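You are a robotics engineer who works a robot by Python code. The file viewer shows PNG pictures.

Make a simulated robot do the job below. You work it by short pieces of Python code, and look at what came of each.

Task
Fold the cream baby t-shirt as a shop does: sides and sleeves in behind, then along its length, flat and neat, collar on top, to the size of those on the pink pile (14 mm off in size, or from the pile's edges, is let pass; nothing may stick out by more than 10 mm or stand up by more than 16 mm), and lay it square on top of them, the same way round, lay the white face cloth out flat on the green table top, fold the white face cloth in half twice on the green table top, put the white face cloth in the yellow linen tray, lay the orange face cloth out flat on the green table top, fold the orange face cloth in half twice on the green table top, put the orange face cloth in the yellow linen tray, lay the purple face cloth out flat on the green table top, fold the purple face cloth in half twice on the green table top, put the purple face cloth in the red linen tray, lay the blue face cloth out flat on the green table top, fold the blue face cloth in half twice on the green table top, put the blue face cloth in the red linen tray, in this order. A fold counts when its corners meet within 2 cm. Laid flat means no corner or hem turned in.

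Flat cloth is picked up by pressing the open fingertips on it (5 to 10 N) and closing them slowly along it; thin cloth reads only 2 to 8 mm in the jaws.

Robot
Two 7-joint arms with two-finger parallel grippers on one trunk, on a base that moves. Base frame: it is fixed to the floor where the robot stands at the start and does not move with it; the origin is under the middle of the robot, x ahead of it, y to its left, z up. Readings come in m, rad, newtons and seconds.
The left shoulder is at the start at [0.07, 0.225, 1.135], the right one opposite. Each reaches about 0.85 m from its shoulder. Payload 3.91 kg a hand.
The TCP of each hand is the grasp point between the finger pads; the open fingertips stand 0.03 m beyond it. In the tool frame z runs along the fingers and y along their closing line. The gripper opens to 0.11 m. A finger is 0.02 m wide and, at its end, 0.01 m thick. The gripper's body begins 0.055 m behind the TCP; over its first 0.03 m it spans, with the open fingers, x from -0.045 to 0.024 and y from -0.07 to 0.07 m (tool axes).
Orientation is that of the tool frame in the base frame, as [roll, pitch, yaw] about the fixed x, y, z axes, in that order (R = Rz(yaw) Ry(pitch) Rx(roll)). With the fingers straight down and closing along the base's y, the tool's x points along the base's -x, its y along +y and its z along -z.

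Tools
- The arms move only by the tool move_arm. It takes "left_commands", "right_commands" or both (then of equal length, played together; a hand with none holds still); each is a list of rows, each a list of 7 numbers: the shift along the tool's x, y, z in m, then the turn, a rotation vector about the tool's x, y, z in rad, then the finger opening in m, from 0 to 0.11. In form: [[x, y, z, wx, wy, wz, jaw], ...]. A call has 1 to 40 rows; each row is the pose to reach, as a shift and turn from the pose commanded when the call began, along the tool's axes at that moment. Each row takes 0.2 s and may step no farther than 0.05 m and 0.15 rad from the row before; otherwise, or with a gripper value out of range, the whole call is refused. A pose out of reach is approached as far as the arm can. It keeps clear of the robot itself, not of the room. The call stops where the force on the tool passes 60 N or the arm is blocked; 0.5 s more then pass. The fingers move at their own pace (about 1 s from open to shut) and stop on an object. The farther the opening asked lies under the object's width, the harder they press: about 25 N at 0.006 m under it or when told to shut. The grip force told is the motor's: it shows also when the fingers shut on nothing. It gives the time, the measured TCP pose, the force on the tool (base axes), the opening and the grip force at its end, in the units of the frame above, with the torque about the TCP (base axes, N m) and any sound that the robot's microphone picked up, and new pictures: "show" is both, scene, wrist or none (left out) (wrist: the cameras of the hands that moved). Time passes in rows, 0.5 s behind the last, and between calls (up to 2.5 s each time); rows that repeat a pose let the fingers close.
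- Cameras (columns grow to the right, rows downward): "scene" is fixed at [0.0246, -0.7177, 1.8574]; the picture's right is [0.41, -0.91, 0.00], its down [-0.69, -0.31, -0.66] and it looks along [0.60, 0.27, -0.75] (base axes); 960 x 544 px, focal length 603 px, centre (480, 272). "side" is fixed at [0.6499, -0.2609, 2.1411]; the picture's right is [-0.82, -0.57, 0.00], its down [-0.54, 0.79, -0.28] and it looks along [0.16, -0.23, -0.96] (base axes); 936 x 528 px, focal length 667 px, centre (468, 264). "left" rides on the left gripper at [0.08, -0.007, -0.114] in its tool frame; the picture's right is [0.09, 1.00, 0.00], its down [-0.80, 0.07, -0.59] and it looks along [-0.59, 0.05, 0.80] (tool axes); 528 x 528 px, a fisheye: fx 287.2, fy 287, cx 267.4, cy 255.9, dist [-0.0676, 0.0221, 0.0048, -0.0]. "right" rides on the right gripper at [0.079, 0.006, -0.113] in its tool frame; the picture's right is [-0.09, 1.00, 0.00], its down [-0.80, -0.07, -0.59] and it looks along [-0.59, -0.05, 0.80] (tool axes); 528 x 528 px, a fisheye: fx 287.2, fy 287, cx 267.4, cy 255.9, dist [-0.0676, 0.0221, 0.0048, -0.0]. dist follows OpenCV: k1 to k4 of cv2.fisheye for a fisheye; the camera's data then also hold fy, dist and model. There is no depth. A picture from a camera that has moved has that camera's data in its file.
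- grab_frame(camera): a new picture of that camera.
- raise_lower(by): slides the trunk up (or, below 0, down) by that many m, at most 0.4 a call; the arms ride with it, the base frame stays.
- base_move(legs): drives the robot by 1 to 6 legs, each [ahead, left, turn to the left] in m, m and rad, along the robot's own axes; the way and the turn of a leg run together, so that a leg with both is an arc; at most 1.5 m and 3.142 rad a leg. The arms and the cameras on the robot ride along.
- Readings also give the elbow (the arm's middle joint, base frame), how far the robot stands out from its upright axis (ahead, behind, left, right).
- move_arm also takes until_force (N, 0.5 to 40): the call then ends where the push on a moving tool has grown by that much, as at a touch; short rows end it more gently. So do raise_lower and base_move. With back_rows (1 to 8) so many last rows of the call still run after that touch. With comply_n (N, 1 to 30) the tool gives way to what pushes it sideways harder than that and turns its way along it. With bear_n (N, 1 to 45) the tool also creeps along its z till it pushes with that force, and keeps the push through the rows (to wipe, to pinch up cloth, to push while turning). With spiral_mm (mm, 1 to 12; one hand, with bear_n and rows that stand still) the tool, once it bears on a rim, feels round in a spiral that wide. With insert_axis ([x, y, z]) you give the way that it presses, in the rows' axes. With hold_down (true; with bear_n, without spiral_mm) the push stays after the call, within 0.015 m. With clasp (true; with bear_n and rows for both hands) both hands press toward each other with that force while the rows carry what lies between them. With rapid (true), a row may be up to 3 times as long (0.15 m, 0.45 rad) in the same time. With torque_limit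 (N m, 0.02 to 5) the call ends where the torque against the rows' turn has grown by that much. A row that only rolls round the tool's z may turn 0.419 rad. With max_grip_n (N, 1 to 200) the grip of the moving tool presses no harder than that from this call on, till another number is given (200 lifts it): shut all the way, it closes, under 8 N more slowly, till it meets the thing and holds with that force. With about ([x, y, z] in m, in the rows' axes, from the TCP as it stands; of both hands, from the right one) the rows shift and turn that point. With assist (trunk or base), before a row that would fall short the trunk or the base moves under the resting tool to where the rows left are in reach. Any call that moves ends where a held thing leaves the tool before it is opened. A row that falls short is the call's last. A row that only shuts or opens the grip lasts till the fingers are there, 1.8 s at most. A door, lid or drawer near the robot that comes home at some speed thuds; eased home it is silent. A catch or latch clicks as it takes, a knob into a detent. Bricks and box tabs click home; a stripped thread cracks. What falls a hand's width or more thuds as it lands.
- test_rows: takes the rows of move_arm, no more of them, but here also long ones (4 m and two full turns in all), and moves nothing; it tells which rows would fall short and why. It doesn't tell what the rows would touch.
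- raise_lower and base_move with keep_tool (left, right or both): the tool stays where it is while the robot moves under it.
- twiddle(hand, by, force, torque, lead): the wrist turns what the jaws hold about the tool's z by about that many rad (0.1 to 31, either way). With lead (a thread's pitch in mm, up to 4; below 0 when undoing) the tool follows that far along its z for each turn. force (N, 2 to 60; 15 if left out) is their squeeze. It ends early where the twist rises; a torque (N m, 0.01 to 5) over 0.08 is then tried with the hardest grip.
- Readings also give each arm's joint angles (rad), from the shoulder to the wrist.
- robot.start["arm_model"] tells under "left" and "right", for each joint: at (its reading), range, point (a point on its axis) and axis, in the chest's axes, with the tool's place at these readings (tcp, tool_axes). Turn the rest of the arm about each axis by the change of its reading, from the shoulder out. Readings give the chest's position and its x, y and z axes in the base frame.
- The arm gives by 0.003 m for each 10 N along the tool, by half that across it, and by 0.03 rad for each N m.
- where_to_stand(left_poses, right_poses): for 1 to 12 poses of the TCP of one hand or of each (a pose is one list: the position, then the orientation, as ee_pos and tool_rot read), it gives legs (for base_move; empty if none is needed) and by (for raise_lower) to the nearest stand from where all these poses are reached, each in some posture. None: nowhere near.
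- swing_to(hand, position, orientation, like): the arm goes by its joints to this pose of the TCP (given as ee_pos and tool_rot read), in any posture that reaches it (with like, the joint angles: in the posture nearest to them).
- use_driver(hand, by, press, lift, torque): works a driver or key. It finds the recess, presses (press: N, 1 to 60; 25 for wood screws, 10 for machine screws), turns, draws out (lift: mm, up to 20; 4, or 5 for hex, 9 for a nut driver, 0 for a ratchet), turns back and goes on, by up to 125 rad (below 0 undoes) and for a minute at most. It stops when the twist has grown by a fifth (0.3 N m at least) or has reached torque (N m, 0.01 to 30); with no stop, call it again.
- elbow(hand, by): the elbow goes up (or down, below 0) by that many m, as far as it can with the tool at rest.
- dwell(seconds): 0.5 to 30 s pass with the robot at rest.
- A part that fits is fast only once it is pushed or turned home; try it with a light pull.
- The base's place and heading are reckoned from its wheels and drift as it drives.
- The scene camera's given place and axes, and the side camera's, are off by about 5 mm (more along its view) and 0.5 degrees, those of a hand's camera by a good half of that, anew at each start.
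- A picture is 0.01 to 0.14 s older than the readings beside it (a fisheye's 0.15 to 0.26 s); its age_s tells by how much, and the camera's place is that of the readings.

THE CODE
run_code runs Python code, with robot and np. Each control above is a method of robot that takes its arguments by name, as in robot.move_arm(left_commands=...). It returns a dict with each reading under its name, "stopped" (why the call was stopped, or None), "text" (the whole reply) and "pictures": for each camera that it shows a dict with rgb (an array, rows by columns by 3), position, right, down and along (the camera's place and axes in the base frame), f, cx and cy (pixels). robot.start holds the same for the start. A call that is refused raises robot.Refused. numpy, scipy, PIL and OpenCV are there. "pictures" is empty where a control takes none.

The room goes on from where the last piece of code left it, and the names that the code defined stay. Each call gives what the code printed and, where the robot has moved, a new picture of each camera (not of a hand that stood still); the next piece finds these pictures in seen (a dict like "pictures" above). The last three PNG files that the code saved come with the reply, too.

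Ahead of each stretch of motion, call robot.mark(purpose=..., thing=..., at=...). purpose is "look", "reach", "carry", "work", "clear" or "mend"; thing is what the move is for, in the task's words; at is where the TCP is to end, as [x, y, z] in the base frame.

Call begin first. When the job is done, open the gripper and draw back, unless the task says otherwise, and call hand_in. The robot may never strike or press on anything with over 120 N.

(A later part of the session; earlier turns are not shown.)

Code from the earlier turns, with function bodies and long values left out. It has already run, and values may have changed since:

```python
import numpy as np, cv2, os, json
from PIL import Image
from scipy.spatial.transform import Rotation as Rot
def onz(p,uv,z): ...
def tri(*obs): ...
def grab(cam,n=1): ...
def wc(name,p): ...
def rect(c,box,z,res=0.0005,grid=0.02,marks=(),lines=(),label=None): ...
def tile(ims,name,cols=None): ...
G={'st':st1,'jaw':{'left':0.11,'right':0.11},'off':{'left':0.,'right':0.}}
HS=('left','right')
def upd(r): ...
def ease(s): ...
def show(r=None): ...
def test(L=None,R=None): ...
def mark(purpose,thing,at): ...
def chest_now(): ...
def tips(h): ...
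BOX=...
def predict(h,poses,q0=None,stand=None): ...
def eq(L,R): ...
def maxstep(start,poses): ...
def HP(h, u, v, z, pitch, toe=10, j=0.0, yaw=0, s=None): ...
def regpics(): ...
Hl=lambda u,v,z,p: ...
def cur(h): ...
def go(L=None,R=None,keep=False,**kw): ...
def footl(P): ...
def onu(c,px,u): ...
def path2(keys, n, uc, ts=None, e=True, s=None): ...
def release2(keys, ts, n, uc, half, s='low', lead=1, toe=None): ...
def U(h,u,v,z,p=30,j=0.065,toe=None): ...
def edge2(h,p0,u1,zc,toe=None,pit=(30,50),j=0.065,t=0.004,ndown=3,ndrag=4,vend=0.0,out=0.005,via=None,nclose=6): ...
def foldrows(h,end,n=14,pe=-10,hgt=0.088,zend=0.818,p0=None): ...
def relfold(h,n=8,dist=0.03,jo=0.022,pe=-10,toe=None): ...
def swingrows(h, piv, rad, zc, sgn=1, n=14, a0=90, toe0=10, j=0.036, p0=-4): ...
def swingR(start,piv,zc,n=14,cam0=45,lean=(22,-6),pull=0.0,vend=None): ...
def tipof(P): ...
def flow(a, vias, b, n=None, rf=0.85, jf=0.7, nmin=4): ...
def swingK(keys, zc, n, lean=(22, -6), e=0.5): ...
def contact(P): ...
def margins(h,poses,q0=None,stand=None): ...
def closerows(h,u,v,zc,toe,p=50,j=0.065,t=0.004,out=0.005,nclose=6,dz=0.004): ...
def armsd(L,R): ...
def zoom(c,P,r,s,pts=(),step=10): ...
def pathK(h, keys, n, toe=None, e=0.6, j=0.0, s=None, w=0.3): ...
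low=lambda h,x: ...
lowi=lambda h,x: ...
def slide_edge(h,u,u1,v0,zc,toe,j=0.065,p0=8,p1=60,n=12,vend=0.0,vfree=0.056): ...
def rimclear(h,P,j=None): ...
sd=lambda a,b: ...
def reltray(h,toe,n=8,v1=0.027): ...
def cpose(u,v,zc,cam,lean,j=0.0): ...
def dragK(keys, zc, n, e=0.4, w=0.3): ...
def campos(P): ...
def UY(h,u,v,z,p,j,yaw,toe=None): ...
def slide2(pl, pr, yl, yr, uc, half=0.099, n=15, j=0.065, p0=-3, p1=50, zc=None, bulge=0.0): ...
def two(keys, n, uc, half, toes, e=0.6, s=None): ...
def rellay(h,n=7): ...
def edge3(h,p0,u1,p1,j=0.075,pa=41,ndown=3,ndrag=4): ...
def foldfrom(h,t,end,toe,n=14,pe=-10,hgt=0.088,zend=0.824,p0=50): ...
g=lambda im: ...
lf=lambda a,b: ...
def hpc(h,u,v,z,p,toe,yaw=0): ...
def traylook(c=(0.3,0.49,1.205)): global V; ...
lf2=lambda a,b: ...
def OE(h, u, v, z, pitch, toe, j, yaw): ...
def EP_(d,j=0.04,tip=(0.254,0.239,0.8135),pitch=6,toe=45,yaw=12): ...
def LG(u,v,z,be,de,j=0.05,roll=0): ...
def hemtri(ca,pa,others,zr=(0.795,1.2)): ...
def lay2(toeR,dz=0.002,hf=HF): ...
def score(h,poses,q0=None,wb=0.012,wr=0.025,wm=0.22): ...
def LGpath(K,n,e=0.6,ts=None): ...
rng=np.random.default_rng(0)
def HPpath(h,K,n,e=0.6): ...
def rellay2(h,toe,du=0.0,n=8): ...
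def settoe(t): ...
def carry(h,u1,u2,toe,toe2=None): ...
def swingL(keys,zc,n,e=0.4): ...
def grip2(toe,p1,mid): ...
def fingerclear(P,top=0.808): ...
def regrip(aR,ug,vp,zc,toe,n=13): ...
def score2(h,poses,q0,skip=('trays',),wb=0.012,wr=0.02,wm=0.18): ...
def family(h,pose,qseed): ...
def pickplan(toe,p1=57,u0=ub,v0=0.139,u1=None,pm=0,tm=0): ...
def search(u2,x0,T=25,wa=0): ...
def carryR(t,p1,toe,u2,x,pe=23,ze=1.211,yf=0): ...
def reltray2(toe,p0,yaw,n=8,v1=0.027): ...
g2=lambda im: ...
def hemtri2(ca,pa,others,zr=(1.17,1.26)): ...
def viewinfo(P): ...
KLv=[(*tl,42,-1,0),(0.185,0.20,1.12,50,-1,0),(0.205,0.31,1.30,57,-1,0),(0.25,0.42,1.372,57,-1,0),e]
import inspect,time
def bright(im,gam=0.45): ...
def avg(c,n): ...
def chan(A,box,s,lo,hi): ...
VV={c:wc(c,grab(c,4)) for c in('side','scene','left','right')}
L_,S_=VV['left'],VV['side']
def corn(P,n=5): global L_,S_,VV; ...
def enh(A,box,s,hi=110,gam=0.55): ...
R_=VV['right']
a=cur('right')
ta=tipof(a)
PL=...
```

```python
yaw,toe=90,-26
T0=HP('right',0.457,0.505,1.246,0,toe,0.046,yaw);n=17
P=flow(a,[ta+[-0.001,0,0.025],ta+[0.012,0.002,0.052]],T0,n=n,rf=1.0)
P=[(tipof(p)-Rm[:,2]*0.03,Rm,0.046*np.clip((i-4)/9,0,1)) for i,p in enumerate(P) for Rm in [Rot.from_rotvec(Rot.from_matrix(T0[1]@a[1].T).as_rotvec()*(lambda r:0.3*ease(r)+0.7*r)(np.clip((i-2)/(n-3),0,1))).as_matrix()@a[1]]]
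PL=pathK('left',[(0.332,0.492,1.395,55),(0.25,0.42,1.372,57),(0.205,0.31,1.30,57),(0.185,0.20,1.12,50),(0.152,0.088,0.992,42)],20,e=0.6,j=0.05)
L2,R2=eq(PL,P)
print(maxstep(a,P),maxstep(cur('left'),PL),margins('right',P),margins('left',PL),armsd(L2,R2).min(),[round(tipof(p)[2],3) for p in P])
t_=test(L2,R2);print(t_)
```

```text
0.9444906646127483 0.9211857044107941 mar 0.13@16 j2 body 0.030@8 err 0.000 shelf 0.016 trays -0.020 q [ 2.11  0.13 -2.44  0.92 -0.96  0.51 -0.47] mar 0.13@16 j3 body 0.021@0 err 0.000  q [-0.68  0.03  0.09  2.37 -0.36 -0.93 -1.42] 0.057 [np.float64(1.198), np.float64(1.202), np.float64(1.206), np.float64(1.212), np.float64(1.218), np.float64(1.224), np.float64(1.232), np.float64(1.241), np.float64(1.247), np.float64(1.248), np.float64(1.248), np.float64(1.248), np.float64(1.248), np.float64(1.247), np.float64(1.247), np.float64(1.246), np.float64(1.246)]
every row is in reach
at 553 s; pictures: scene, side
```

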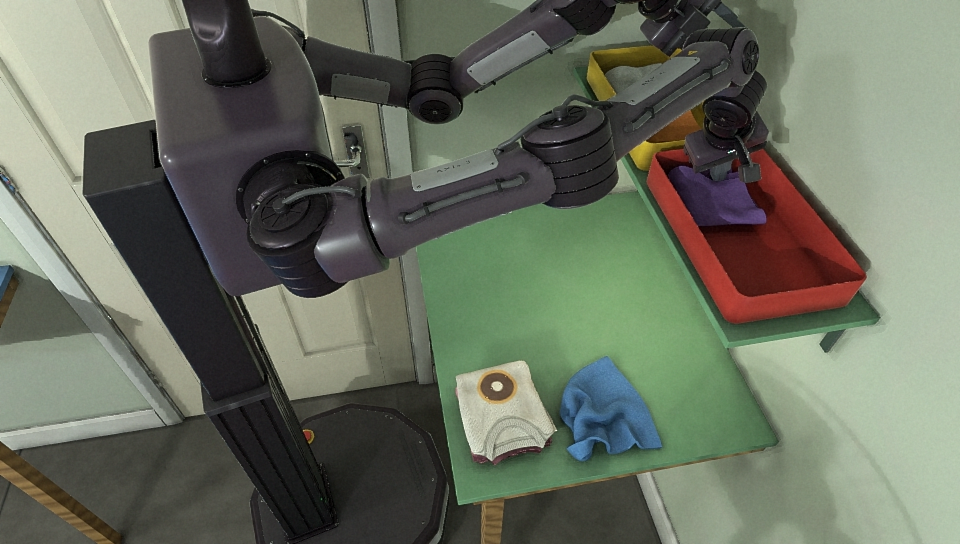

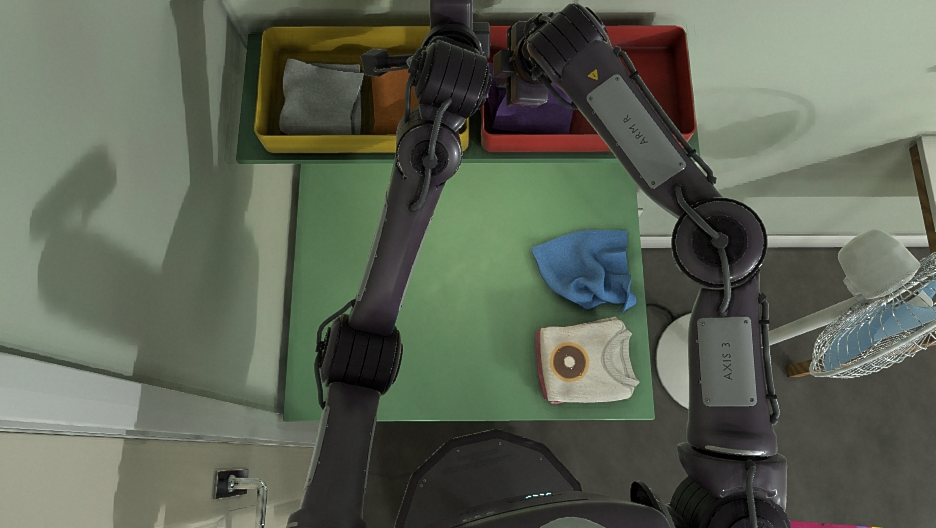

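```python
mark('mend','purple face cloth',T0[0])
go(L2,R2)
VV={c:wc(c,grab(c,4)) for c in('side','scene','right')}
tile([bright(rect(VV[c],(0.37,0.39,0.58,0.59),1.203,0.00033,label=c),0.65) for c in ('right','side','scene')],'c.png',3)
```

```text
> left joints allow a turn about the tool's z of: [2.618, 0.0]
  > right joints allow a turn about the tool's z of: [4.014, -2.618]
  > stops so far: 1
L tcp [0.1521 0.0686 1.0141] cam 180 lean [  0.7 -42.2] jaw 0.0502 gf 0.0 F [-2.8 -0.4 -3.3] q [-0.67 -0.08  0.13  2.36 -0.42 -0.94 -1.49] elb [ 0.25 -0.4   1.13]
R tcp [0.4568 0.4918 1.2726] cam 90 lean [ -0.3 -26.1] jaw 0.0460 gf 0.0 F [ 2.  -0.6  0.6] q [ 2.04  0.18 -2.22  0.85 -1.14  0.35 -0.63] elb [0.61 0.13 1.5 ]
at 558 s; pictures: scene, right, left, side, c.png
```

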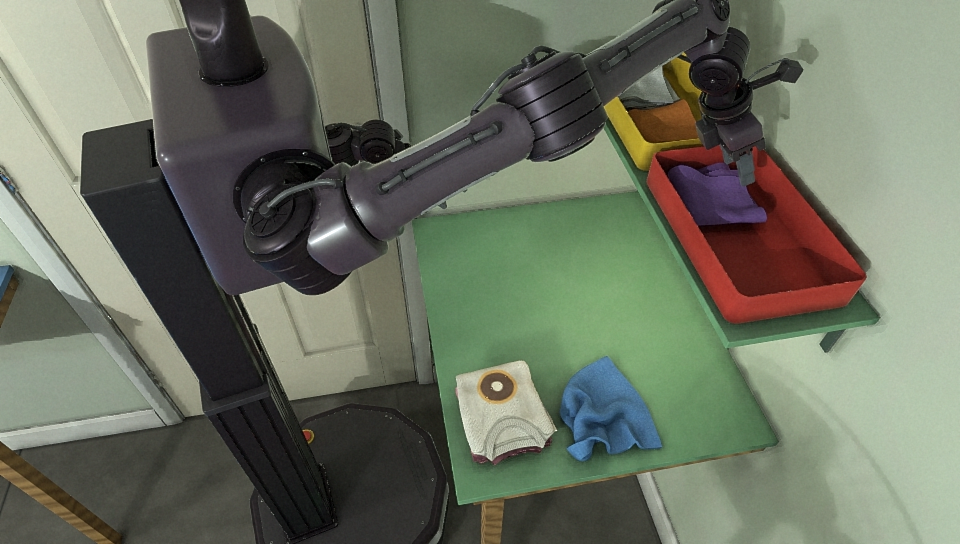

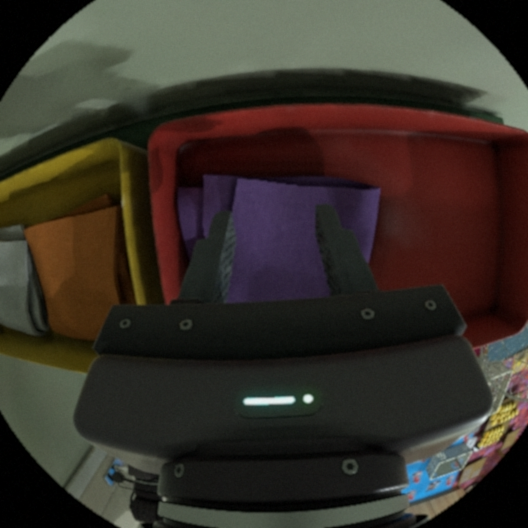

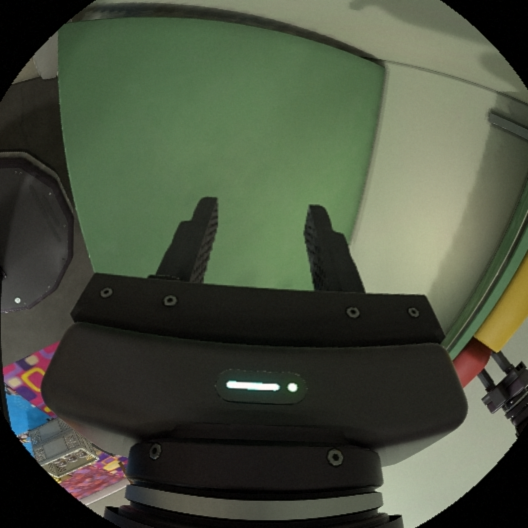

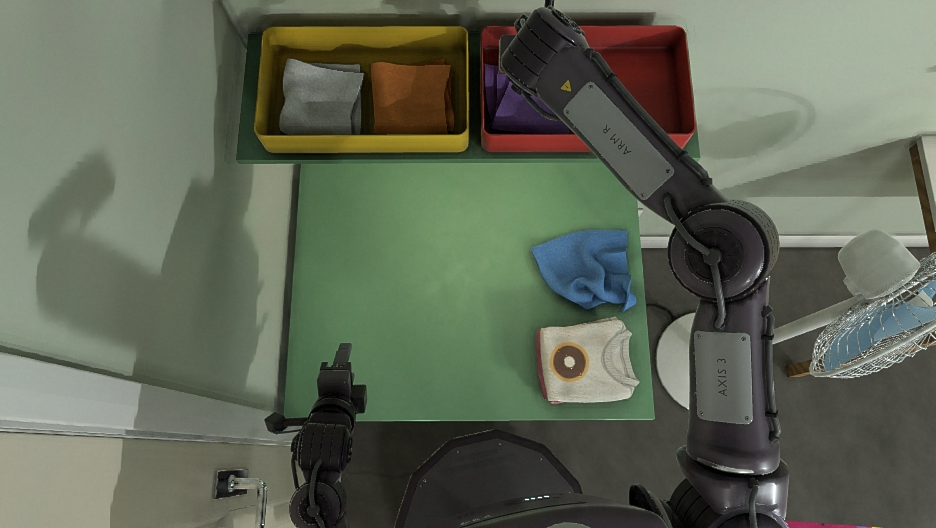

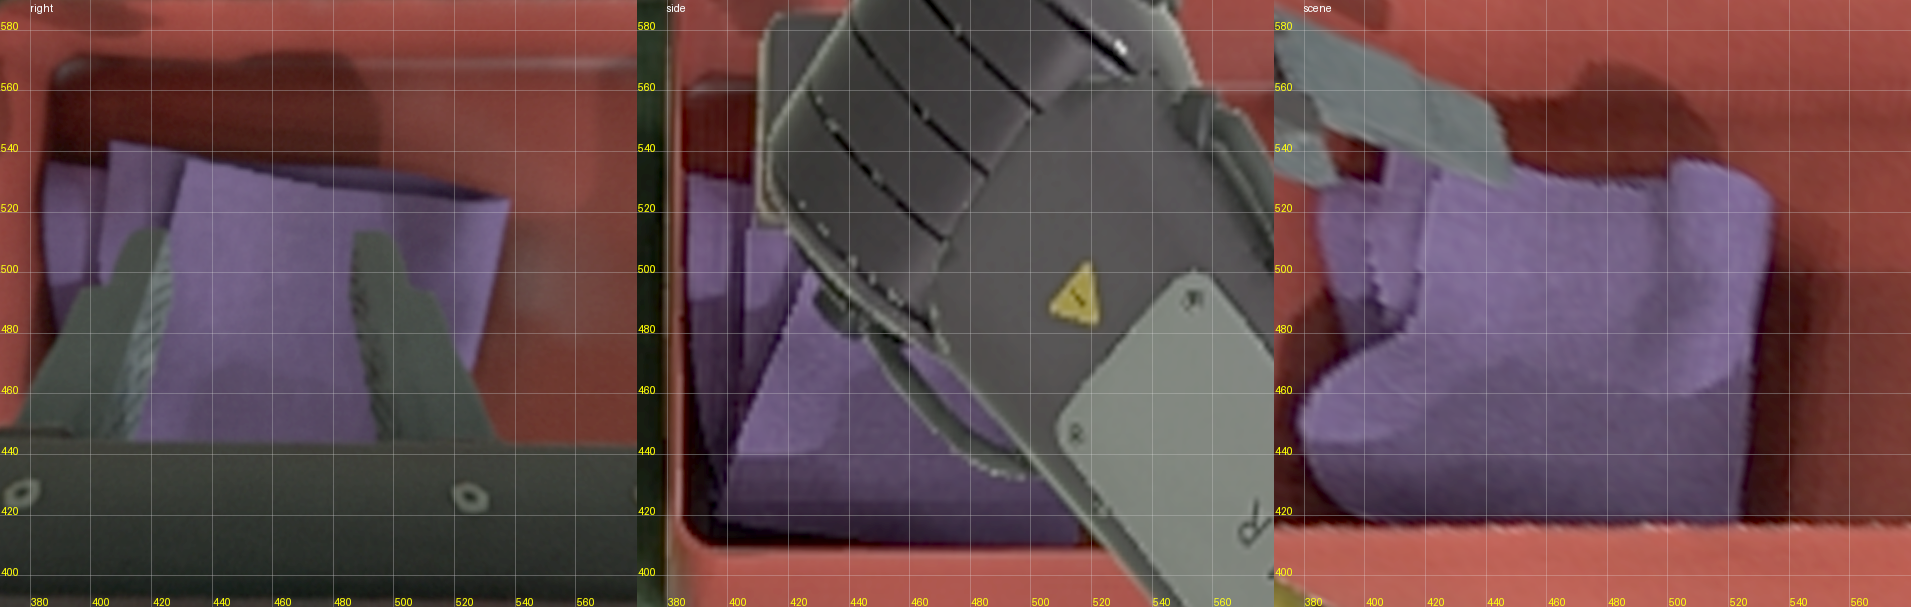

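```python
zt=1.1968
Dn=[HP('right',0.457,v,z,0,toe,0.042,yaw) for v,z in((0.507,1.236),(0.510,1.220),(0.512,1.206),(0.513,1.199),(0.513,zt))]
Cl=[HP('right',0.457,0.513,zt+dz,0,toe,j,yaw) for j,dz in((0.037,0),(0.031,0),(0.025,0),(0.019,0),(0.013,0),(0.007,0),(0,0.0005),(0,0.001),(0,0.001),(0,0.001))]
print(margins('right',Dn))
mark('mend','purple face cloth',Dn[-1][0])
go(None,Dn+[Dn[-1]],keep=True)
print(tips('right'))
```

```text
mar 0.33@3 j2 body 0.040@0 err 0.000 shelf 0.014 trays -0.020 q [ 1.93  0.18 -2.23  0.81 -1.06  0.32 -0.62]
  > right joints allow a turn about the tool's z of: [4.189, -2.618]
  > stops so far: 1
L tcp [0.1516 0.0679 1.0137] cam 180 lean [  0.7 -42.2] jaw 0.0502 gf 0.1 F [-3.  -0.3 -3.8] q [-0.67 -0.08  0.13  2.36 -0.42 -0.93 -1.49] elb [ 0.25 -0.4   1.13]
R tcp [0.4567 0.4994 1.2279] cam 90 lean [  0.1 -26.2] jaw 0.0422 gf 0.3 F [ 2.6 -0.2  7.3] q [ 1.93  0.2  -2.15  0.82 -1.11  0.26 -0.66] elb [0.62 0.14 1.48]
[[0.4274 0.513  1.1968]
 [0.4359 0.513  1.1968]
 [0.4781 0.513  1.1968]
 [0.4866 0.513  1.1968]]
at 559 s; pictures: scene, right, side
```

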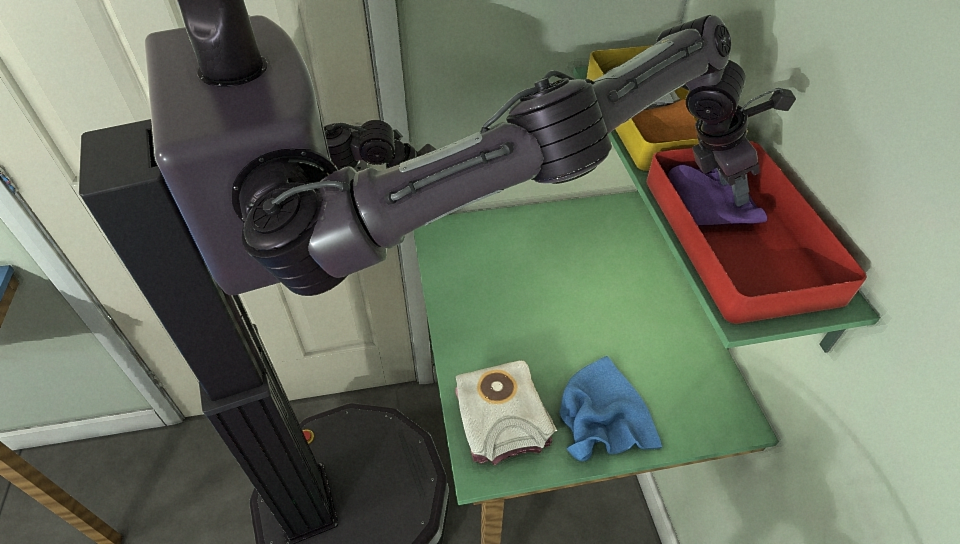

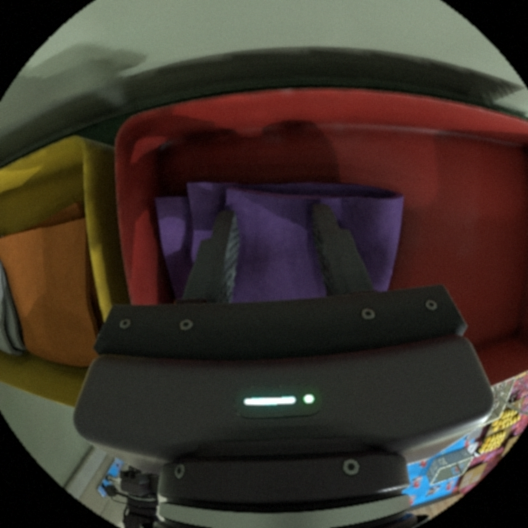

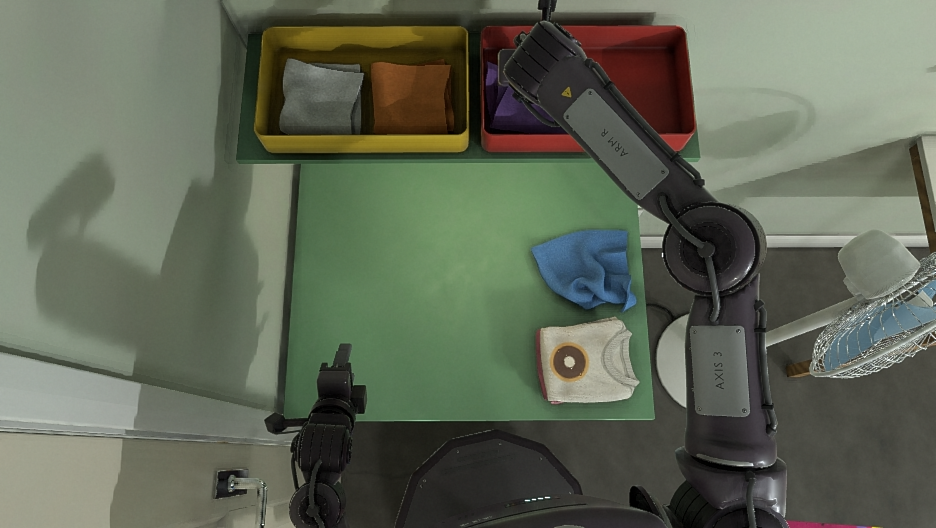

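```python
Lf=[HP('right',0.457+du,0.513-dv,zt+dz,0,toe,0,yaw) for du,dv,dz in((0,0.001,0.008),(0.001,0.004,0.02),(0.002,0.008,0.034))]
mark('mend','purple face cloth',Lf[-1][0])
go(None,Cl+Lf)
VV={c:wc(c,grab(c,3)) for c in('side','scene','right')}
tile([bright(Image.fromarray(VV['right']['rgb']).crop((130,110,430,330)).resize((900,660),Image.BICUBIC),0.6),bright(zoom(VV['scene'],(0.45,0.49,1.22),55,6),0.6)],'c.png',2)
```

```text
> right joints allow a turn about the tool's z of: [4.014, -2.618]
  > stops so far: 1
L tcp [0.1518 0.0685 1.0137] cam 180 lean [  0.7 -42.2] jaw 0.0502 gf 0.0 F [-3.1 -1.1 -4.4] q [-0.67 -0.08  0.13  2.36 -0.42 -0.93 -1.49] elb [ 0.25 -0.4   1.13]
R tcp [0.4594 0.4917 1.2588] cam 90 lean [ -0.  -25.8] jaw 0.0065 gf 3.4 F [ 1.3  1.  -1. ] q [ 1.99  0.21 -2.14  0.84 -1.17  0.28 -0.68] elb [0.62 0.13 1.49]
at 569 s; pictures: scene, right, side, c.png
```

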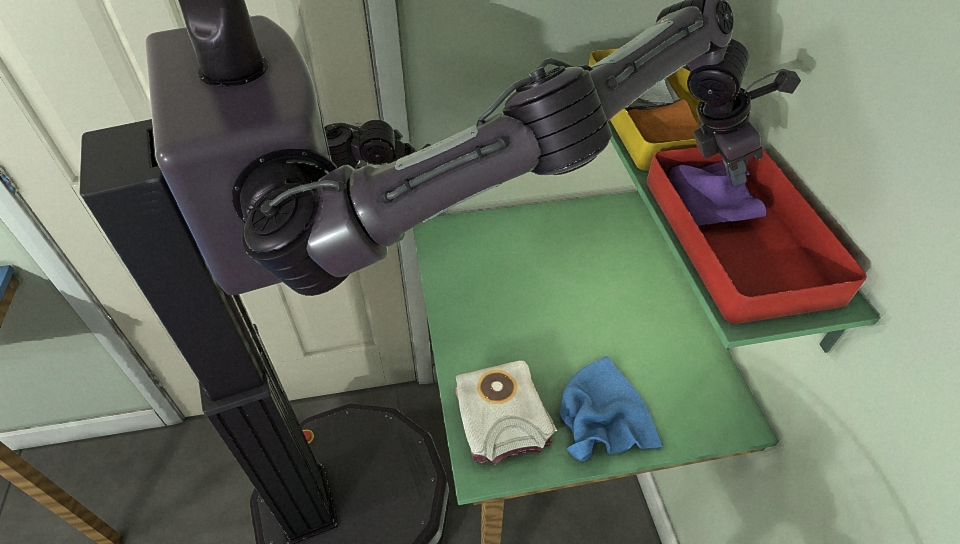

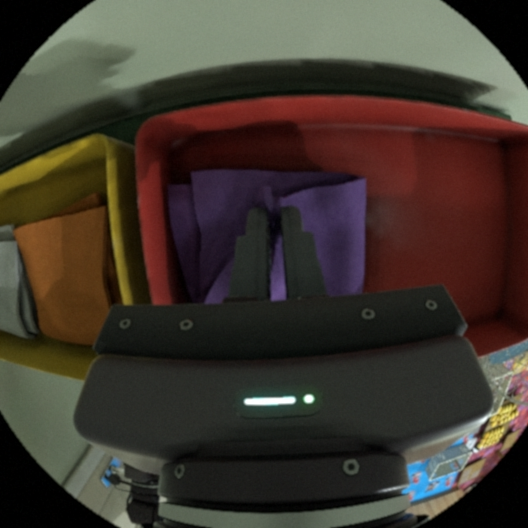

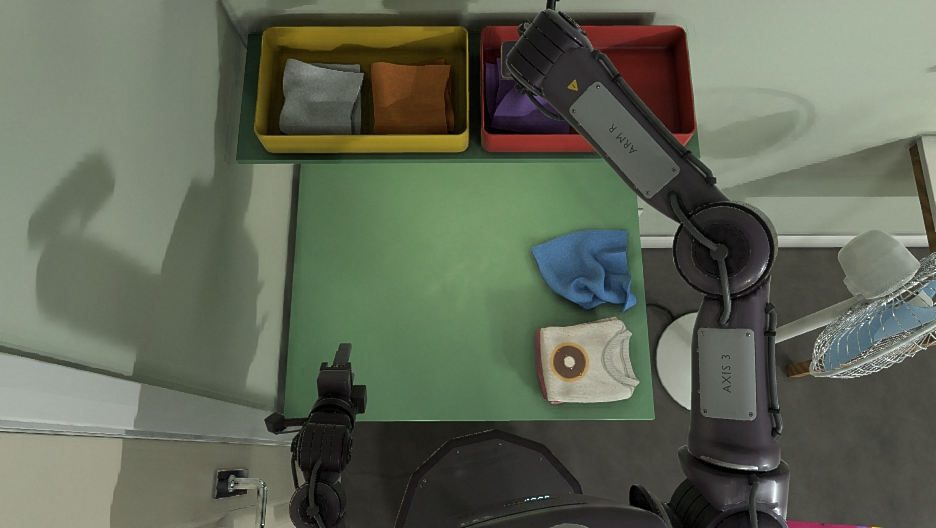

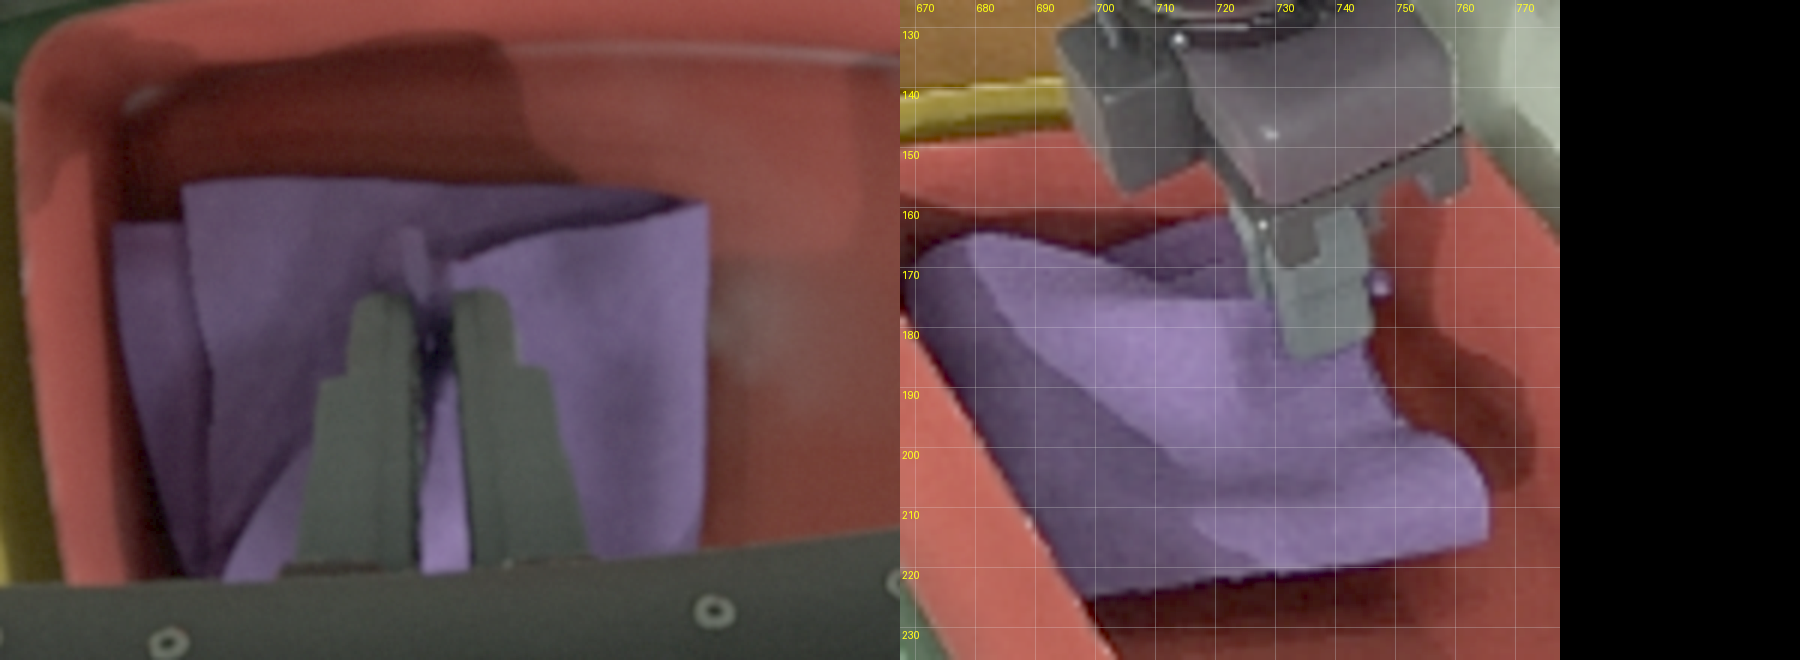

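```python
r=robot.dwell(seconds=0.5); upd(r); show(r)
```

```text
> stops so far: 1
L tcp [0.1518 0.0685 1.0137] cam 180 lean [  0.7 -42.2] jaw 0.0502 gf 0.1 F [-3.6 -0.9 -4.1] q [-0.67 -0.08  0.13  2.36 -0.42 -0.93 -1.49] elb [ 0.25 -0.4   1.13]
R tcp [0.4593 0.4917 1.2585] cam 90 lean [  0.  -25.7] jaw 0.0065 gf 3.8 F [ 1.4  0.4 -0.2] q [ 1.99  0.21 -2.14  0.84 -1.17  0.28 -0.67] elb [0.62 0.13 1.49]
at 569 s; pictures: scene, side
```

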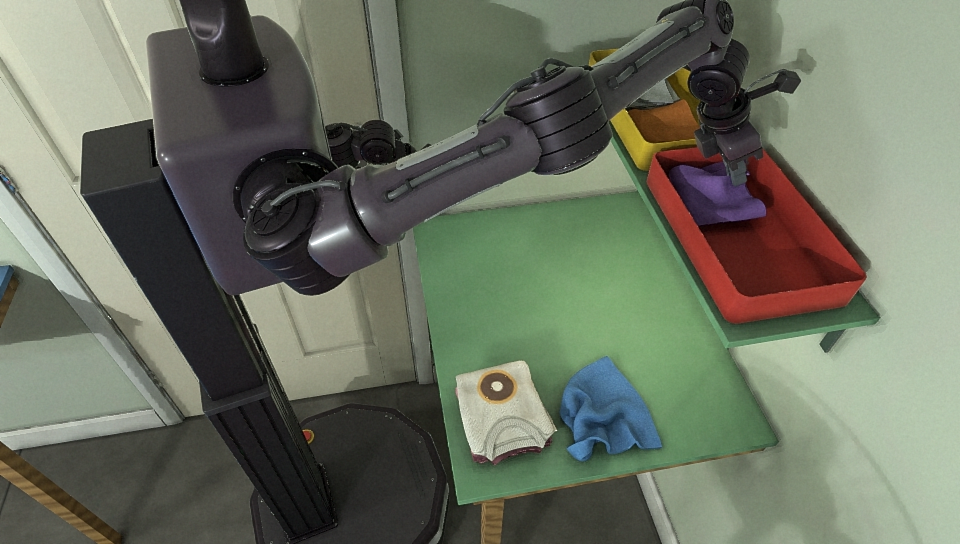

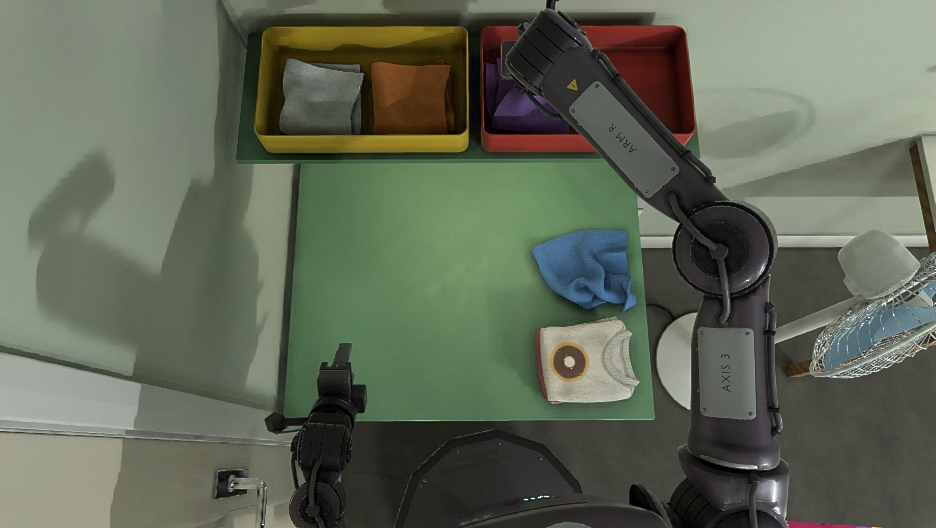

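```python
t0=tipof(cur('right'));q0=np.array(G['st']['right_joint angles'])
def hangpath(x):
    K1=[(*t0,0,-26,90),(0.468,0.475,1.35,x[0],x[1],x[2]),(0.478,x[9],1.535,x[3],x[4],x[5])]
    K2=[K1[-1],(0.46,0.29,1.51,x[6],x[7],x[8]),(0.425,0.24,1.33,(x[6]+60)/2,(x[7]+x[10])/2,(x[8]+52)/2),(0.39,0.225,1.143,60,x[10],52)]
    return pathK('right',K1,13,e=0.6),pathK('right',K2,20,e=0.6)
x0=np.array([14,-24,74,45,-15,50,58,-5,45,0.41,5.]);sg=np.array([6,6,8,8,8,10,8,8,10,0.015,6]);best=None;t_=time.time()
for it in range(600):
    x=x0.copy() if it==0 else (best[1] if it>60 else x0)+sg*rng.normal(size=11)*(0.4 if it>60 else 1)
    A,B=hangpath(x);sc=score2('right',A+B,q0,wm=0.2,wr=0.02)+0.03*(((x-x0)/sg)**2).sum()+5*max(0,maxstep(cur('right'),A+B)-1)
    if best is None or sc<best[0]:best=(sc,x.copy(),A,B)
    if time.time()-t_>25:break
print(it,best[0],np.round(best[1],2),maxstep(cur('right'),best[2]+best[3]));print(margins('right',best[2]));print(margins('right',best[2]+best[3]))
Q,P_,r_,e=predict('right',best[2]+best[3]);print(np.round(Q[::3],2),P_[:,5,0].max())
print(test(None,best[2]+best[3]))
```

```text
435 1.9585258909482053 [ 20.37 -27.07  68.59  58.58 -11.4   57.54  50.69 -10.37  65.26   0.41  15.3 ] 0.8561082065881472
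mar 0.21@5 j4 body 0.042@0 err 0.000 trays -0.009 q [ 2.26  0.88 -1.55  1.43 -1.12  0.26  0.12]
mar 0.20@17 j4 body 0.042@0 err 0.000 trays -0.009 fan 0.017 q [ 1.48  1.25 -1.85  2.2  -0.22 -0.04 -0.09]
[[ 1.99  0.22 -2.12  0.84 -1.18  0.27 -0.63]
 [ 2.09  0.33 -2.01  0.98 -1.24  0.22 -0.37]
 [ 2.21  0.54 -1.85  1.2  -1.25  0.15 -0.08]
 [ 2.27  0.74 -1.67  1.36 -1.21  0.19  0.08]
 [ 2.26  0.88 -1.55  1.43 -1.12  0.26  0.12]
 [ 2.32  0.92 -1.52  1.56 -1.22  0.34  0.15]
 [ 2.35  0.98 -1.49  1.76 -1.27  0.39  0.24]
 [ 2.18  1.14 -1.44  2.05 -1.12  0.3   0.37]
 [ 1.94  1.29 -1.54  2.27 -0.83  0.13  0.34]
 [ 1.73  1.33 -1.69  2.3  -0.56 -0.01  0.16]
 [ 1.55  1.28 -1.81  2.25 -0.32 -0.05 -0.02]] 0.8929253052599927
every row is in reach
at 569 s; pictures: scene, side
```

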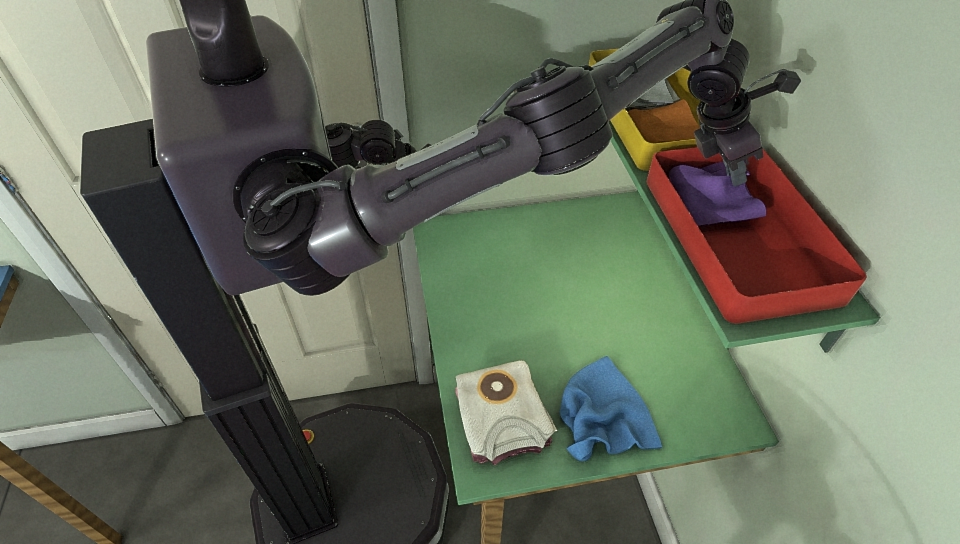

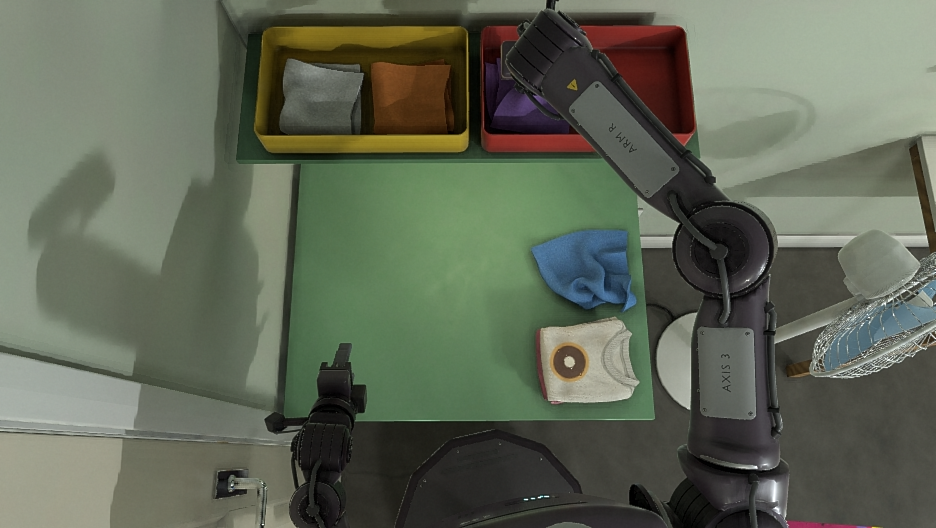

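```python
A=best[2];print(predict('right',A)[1][:,5,0].max())
mark('mend','purple face cloth',A[-1][0])
go(None,A)
```

```text
0.8119132908515416
  > right joints allow a turn about the tool's z of: [2.967, -3.491]
  > stops so far: 1
L tcp [0.1529 0.069  1.0139] cam 180 lean [  0.7 -42.2] jaw 0.0502 gf 0.0 F [-3.6 -1.5 -4.5] q [-0.66 -0.08  0.13  2.36 -0.42 -0.94 -1.49] elb [ 0.25 -0.4   1.13]
R tcp [0.497  0.3883 1.5493] cam 48 lean [ 36.9 -37.9] jaw 0.0063 gf 4.0 F [-0.5 -0.2 -0.2] q [ 2.29  0.88 -1.57  1.45 -1.11  0.27  0.14] elb [0.82 0.05 1.52]
at 573 s; pictures: scene, right, side
```

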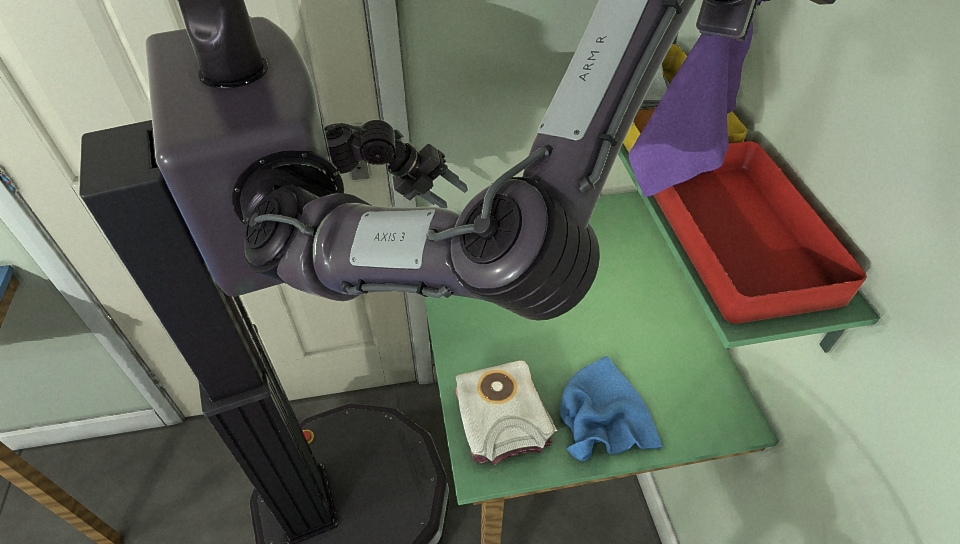

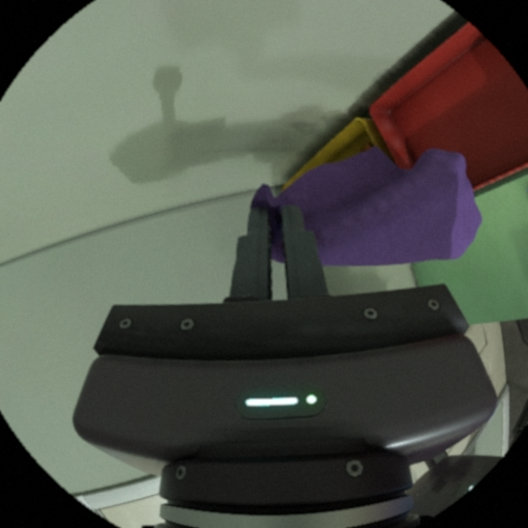

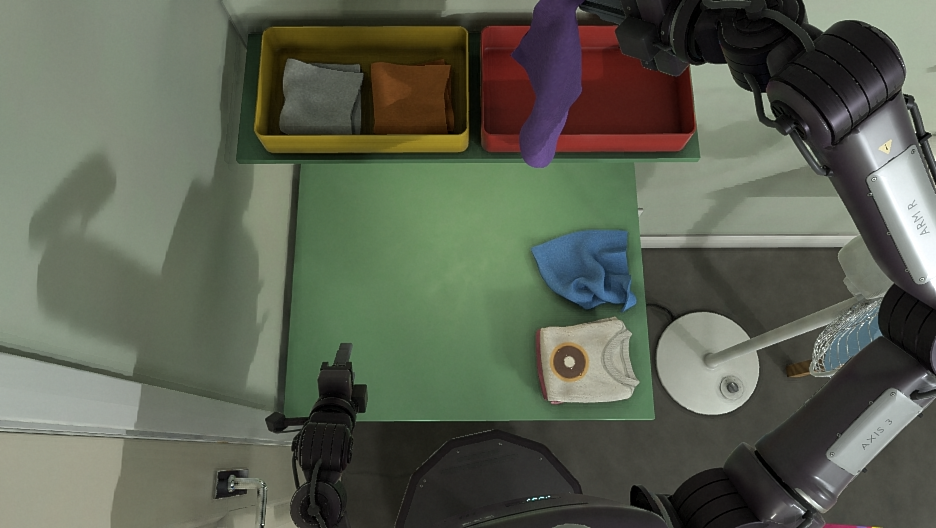

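```python
t0=tipof(cur('right'));q0=np.array(G['st']['right_joint angles']);k0=(*t0,*best[1][3:6])
print(BOX.get('fan'))
def downpath(x):
    K2=[k0,(x[0],x[1],1.47,x[2],x[3],x[4]),(x[5],0.24,1.31,x[6],x[7],x[8]),(0.39,0.225,1.143,60,x[9],x[10])]
    return pathK('right',K2,20,e=0.6)
x0=np.array([0.43,0.29,56,-8,52,0.40,58,0,50,5,50]);sg=np.array([0.02,0.012,8,8,10,0.02,8,8,10,6,5]);bst=None;t_=time.time()
for it in range(900):
    x=x0.copy() if it==0 else (bst[1] if it>80 else x0)+sg*rng.normal(size=11)*(0.4 if it>80 else 1);x[1]=min(x[1],0.295)
    B=downpath(x);sc=score2('right',B,q0,wm=0.18,wr=0.05)+0.03*(((x-x0)/sg)**2).sum()+5*max(0,maxstep(cur('right'),B)-1)
    if bst is None or sc<bst[0]:bst=(sc,x.copy(),B)
    if time.time()-t_>25:break
B=bst[2];print(it,bst[0],np.round(bst[1],2),maxstep(cur('right'),B));print(margins('right',B))
Q,P_,r_,e=predict('right',B);print(np.round(P_[::2,5],2).tolist(),armsd([cur('left')]*20,B).min())
```

```text
([0.97, 0.0, 0.7], [1.4, 0.4, 1.5])
834 2.075603327435207 [  0.44   0.28  56.65 -10.38  53.66   0.37  49.97  -5.33  66.23   0.38  42.63] 0.7540972051030765
mar 0.14@19 j3 body 0.077@0 err 0.000  q [ 1.51  1.13 -1.95  2.37 -0.13 -0.73  0.03]
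[[0.82, 0.05, 1.51], [0.83, 0.04, 1.51], [0.84, 0.03, 1.5], [0.85, 0.03, 1.5], [0.84, 0.04, 1.49], [0.84, 0.05, 1.47], [0.84, 0.06, 1.45], [0.85, 0.06, 1.42], [0.86, 0.05, 1.4], [0.86, 0.05, 1.38]] 0.242
at 573 s; pictures: none, as the robot has not moved
```

```python
mark('mend','purple face cloth',B[-1][0])
go(None,B)
VV={c:wc(c,grab(c,3)) for c in('side','scene','right','left')}
Pc=(0.38,0.19,1.0)
tile([bright(zoom(VV['side'],Pc,110,4,step=20),0.7),bright(zoom(VV['scene'],Pc,110,4,step=20),0.7)],'c.png',2)
```

```text
> right joints allow a turn about the tool's z of: [3.142, -3.142]
  > stops so far: 1
L tcp [0.1528 0.0691 1.014 ] cam 180 lean [  0.7 -42.2] jaw 0.0502 gf 0.1 F [-3.3 -1.  -3.9] q [-0.66 -0.08  0.13  2.36 -0.42 -0.94 -1.49] elb [ 0.25 -0.4   1.13]
R tcp [0.4078 0.2065 1.1574] cam 43 lean [ 36.6 -39.1] jaw 0.0061 gf 2.7 F [-1.9 -0.9 -0.8] q [ 1.51  1.13 -1.95  2.38 -0.12 -0.73  0.01] elb [0.86 0.05 1.36]
at 579 s; pictures: scene, right, side, c.png
```

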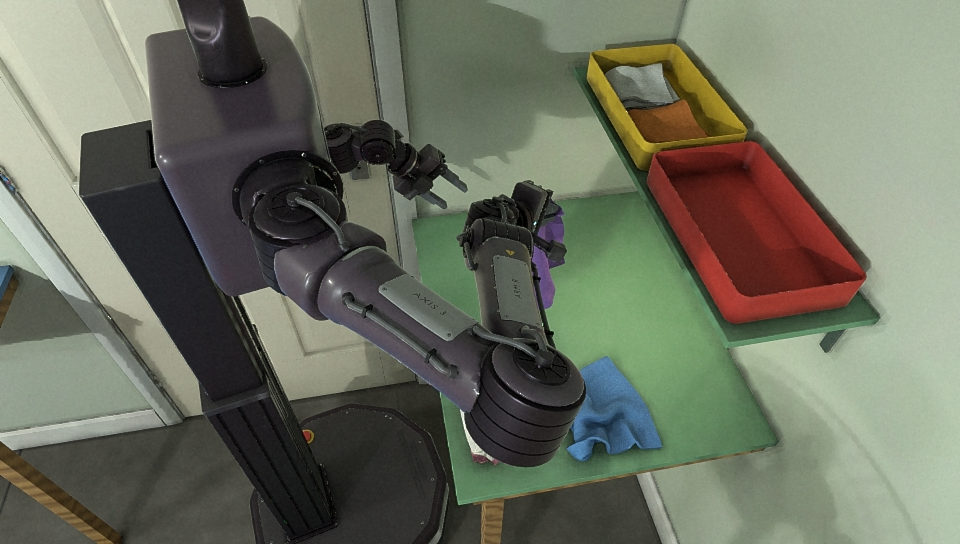

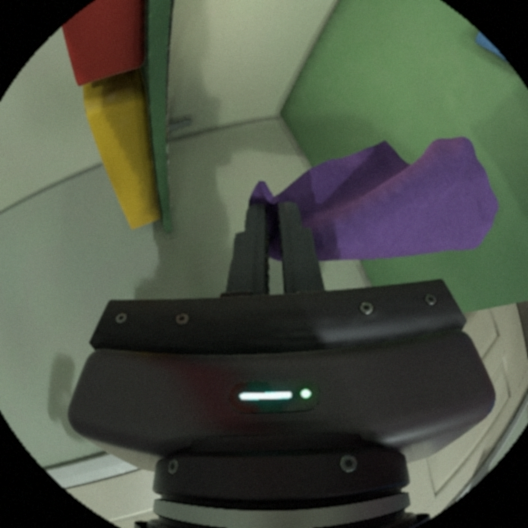

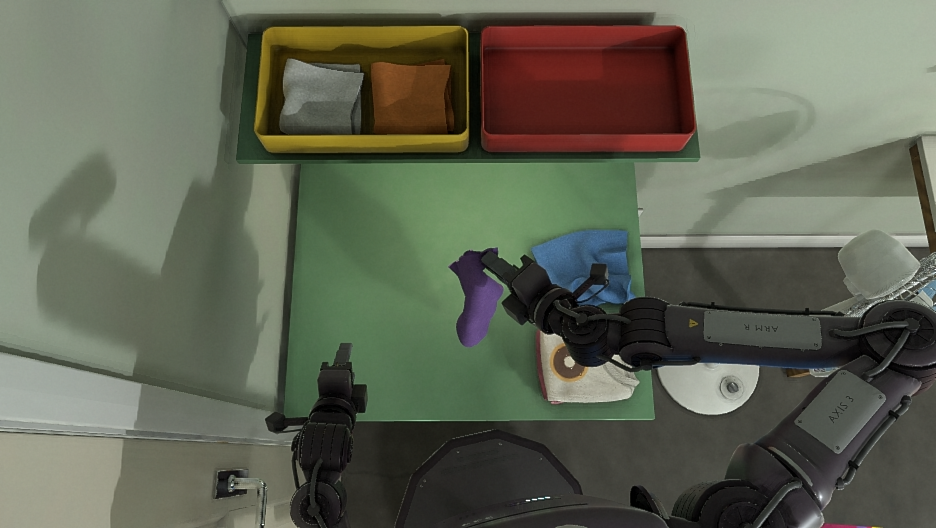

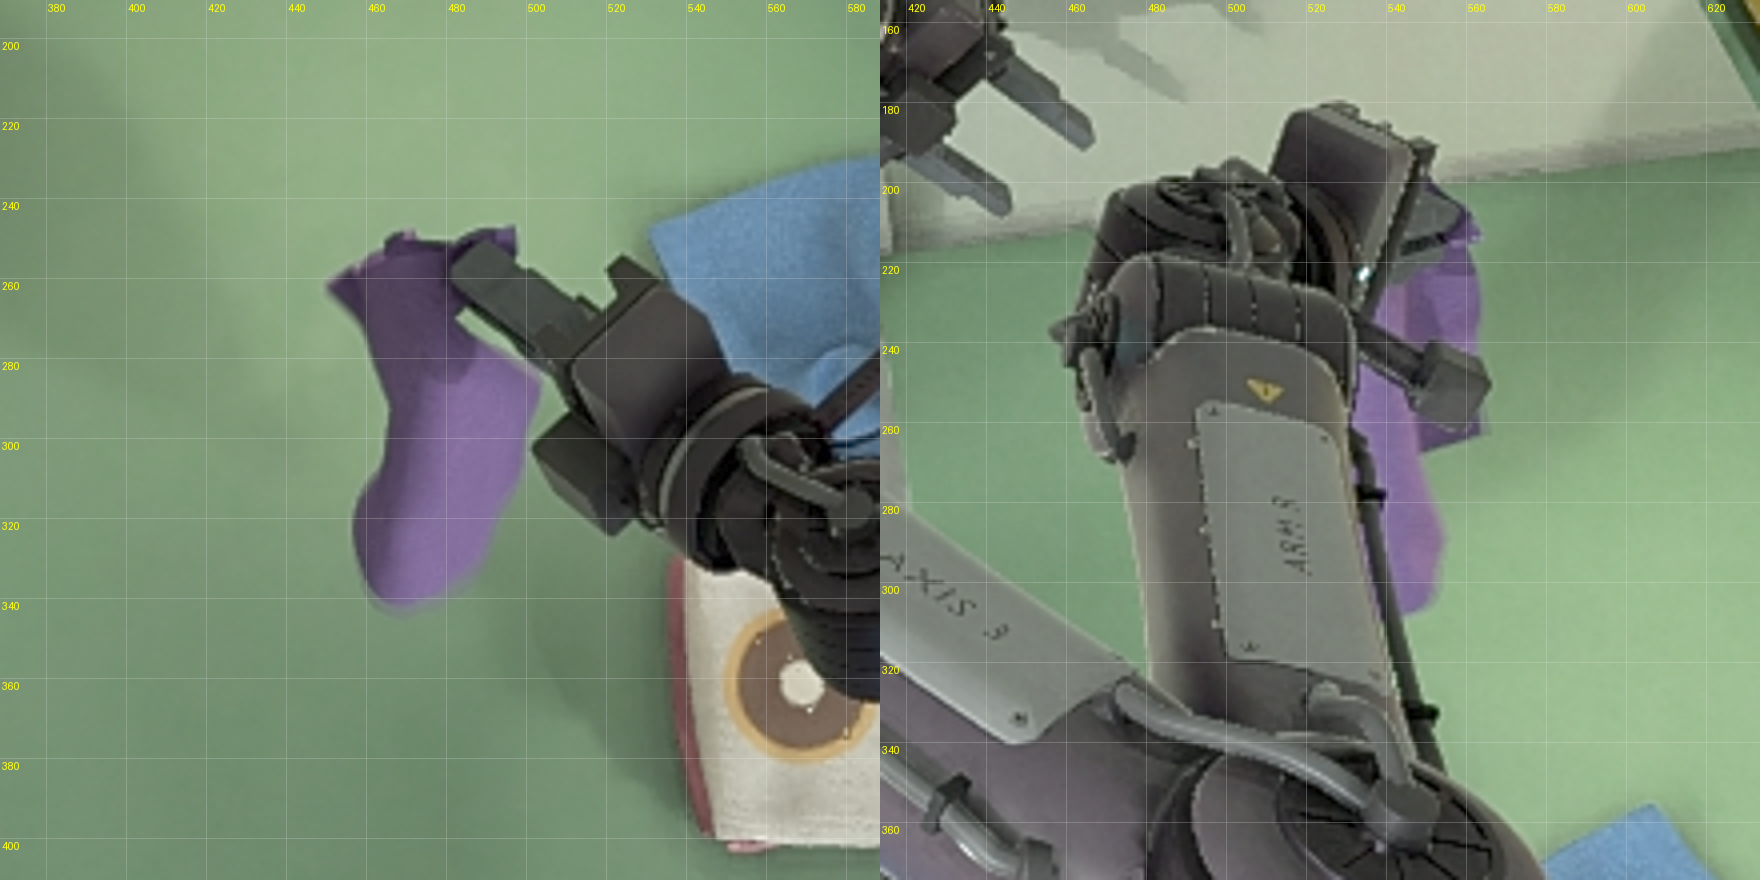

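```python
bright(Image.fromarray(VV['right']['rgb']).crop((230,110,528,290)).resize((1490,900),Image.BICUBIC),0.6).save('c.png')
aL=cur('left')
for be,de,ro,p in((45,20,-6,(0.26,0.10,0.99)),(50,27,-6,(0.26,0.09,0.98)),(45,27,20,(0.26,0.10,0.99)),(50,20,10,(0.27,0.10,1.0))):
    b=LG(*p,be,de,0.06,ro);P=flow(aL,[],b,rf=1.0)
    print(be,de,ro,len(P),margins('left',P),armsd(P,[cur('right')]*len(P)).min(),np.round(campos(b),3))
print(tri((VV['side'],(449.5,262)),(VV['scene'],(564.5,263))),tri((VV['side'],(449.5,262)),(VV['right'],(386,141))),tri((VV['scene'],(564.5,263)),(VV['right'],(386,141))))
```

```text
45 20 -6 12 mar 0.04@11 j4 body -0.017@2 err 0.000 wall 0.034 handle -0.009 q [-0.36 -0.1   0.43  1.93 -1.43 -0.29  0.1 ] 0.213 [ 0.151 -0.021  0.964]
50 27 -6 12 mar 0.07@11 j4 body -0.023@3 err 0.000 handle 0.014 q [-0.43 -0.22  0.45  2.03 -1.4  -0.47  0.09] 0.222 [ 0.161 -0.041  0.974]
45 27 20 9 mar 0.06@8 j4 body -0.012@2 err 0.000 wall 0.040 handle 0.017 q [-0.36 -0.06  0.38  2.   -1.41 -0.41 -0.25] 0.211 [0.126 0.004 0.988]
50 20 10 11 mar 0.10@10 j4 body -0.014@3 err 0.000 handle 0.014 q [-0.44 -0.2   0.42  2.02 -1.36 -0.34 -0.2 ] 0.201 [ 0.155 -0.015  0.975]
(array([0.3267, 0.2881, 0.9274]), [np.float64(0.004382697197214391), np.float64(0.004382697197214329)]) (array([0.3267, 0.2874, 0.9278]), [np.float64(0.0037919424454598864), np.float64(0.0037919424454597858)]) (array([0.3243, 0.2929, 0.9252]), [np.float64(0.0005719891387677798), np.float64(0.0005719891387677016)])
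at 579 s; pictures: c.png
```

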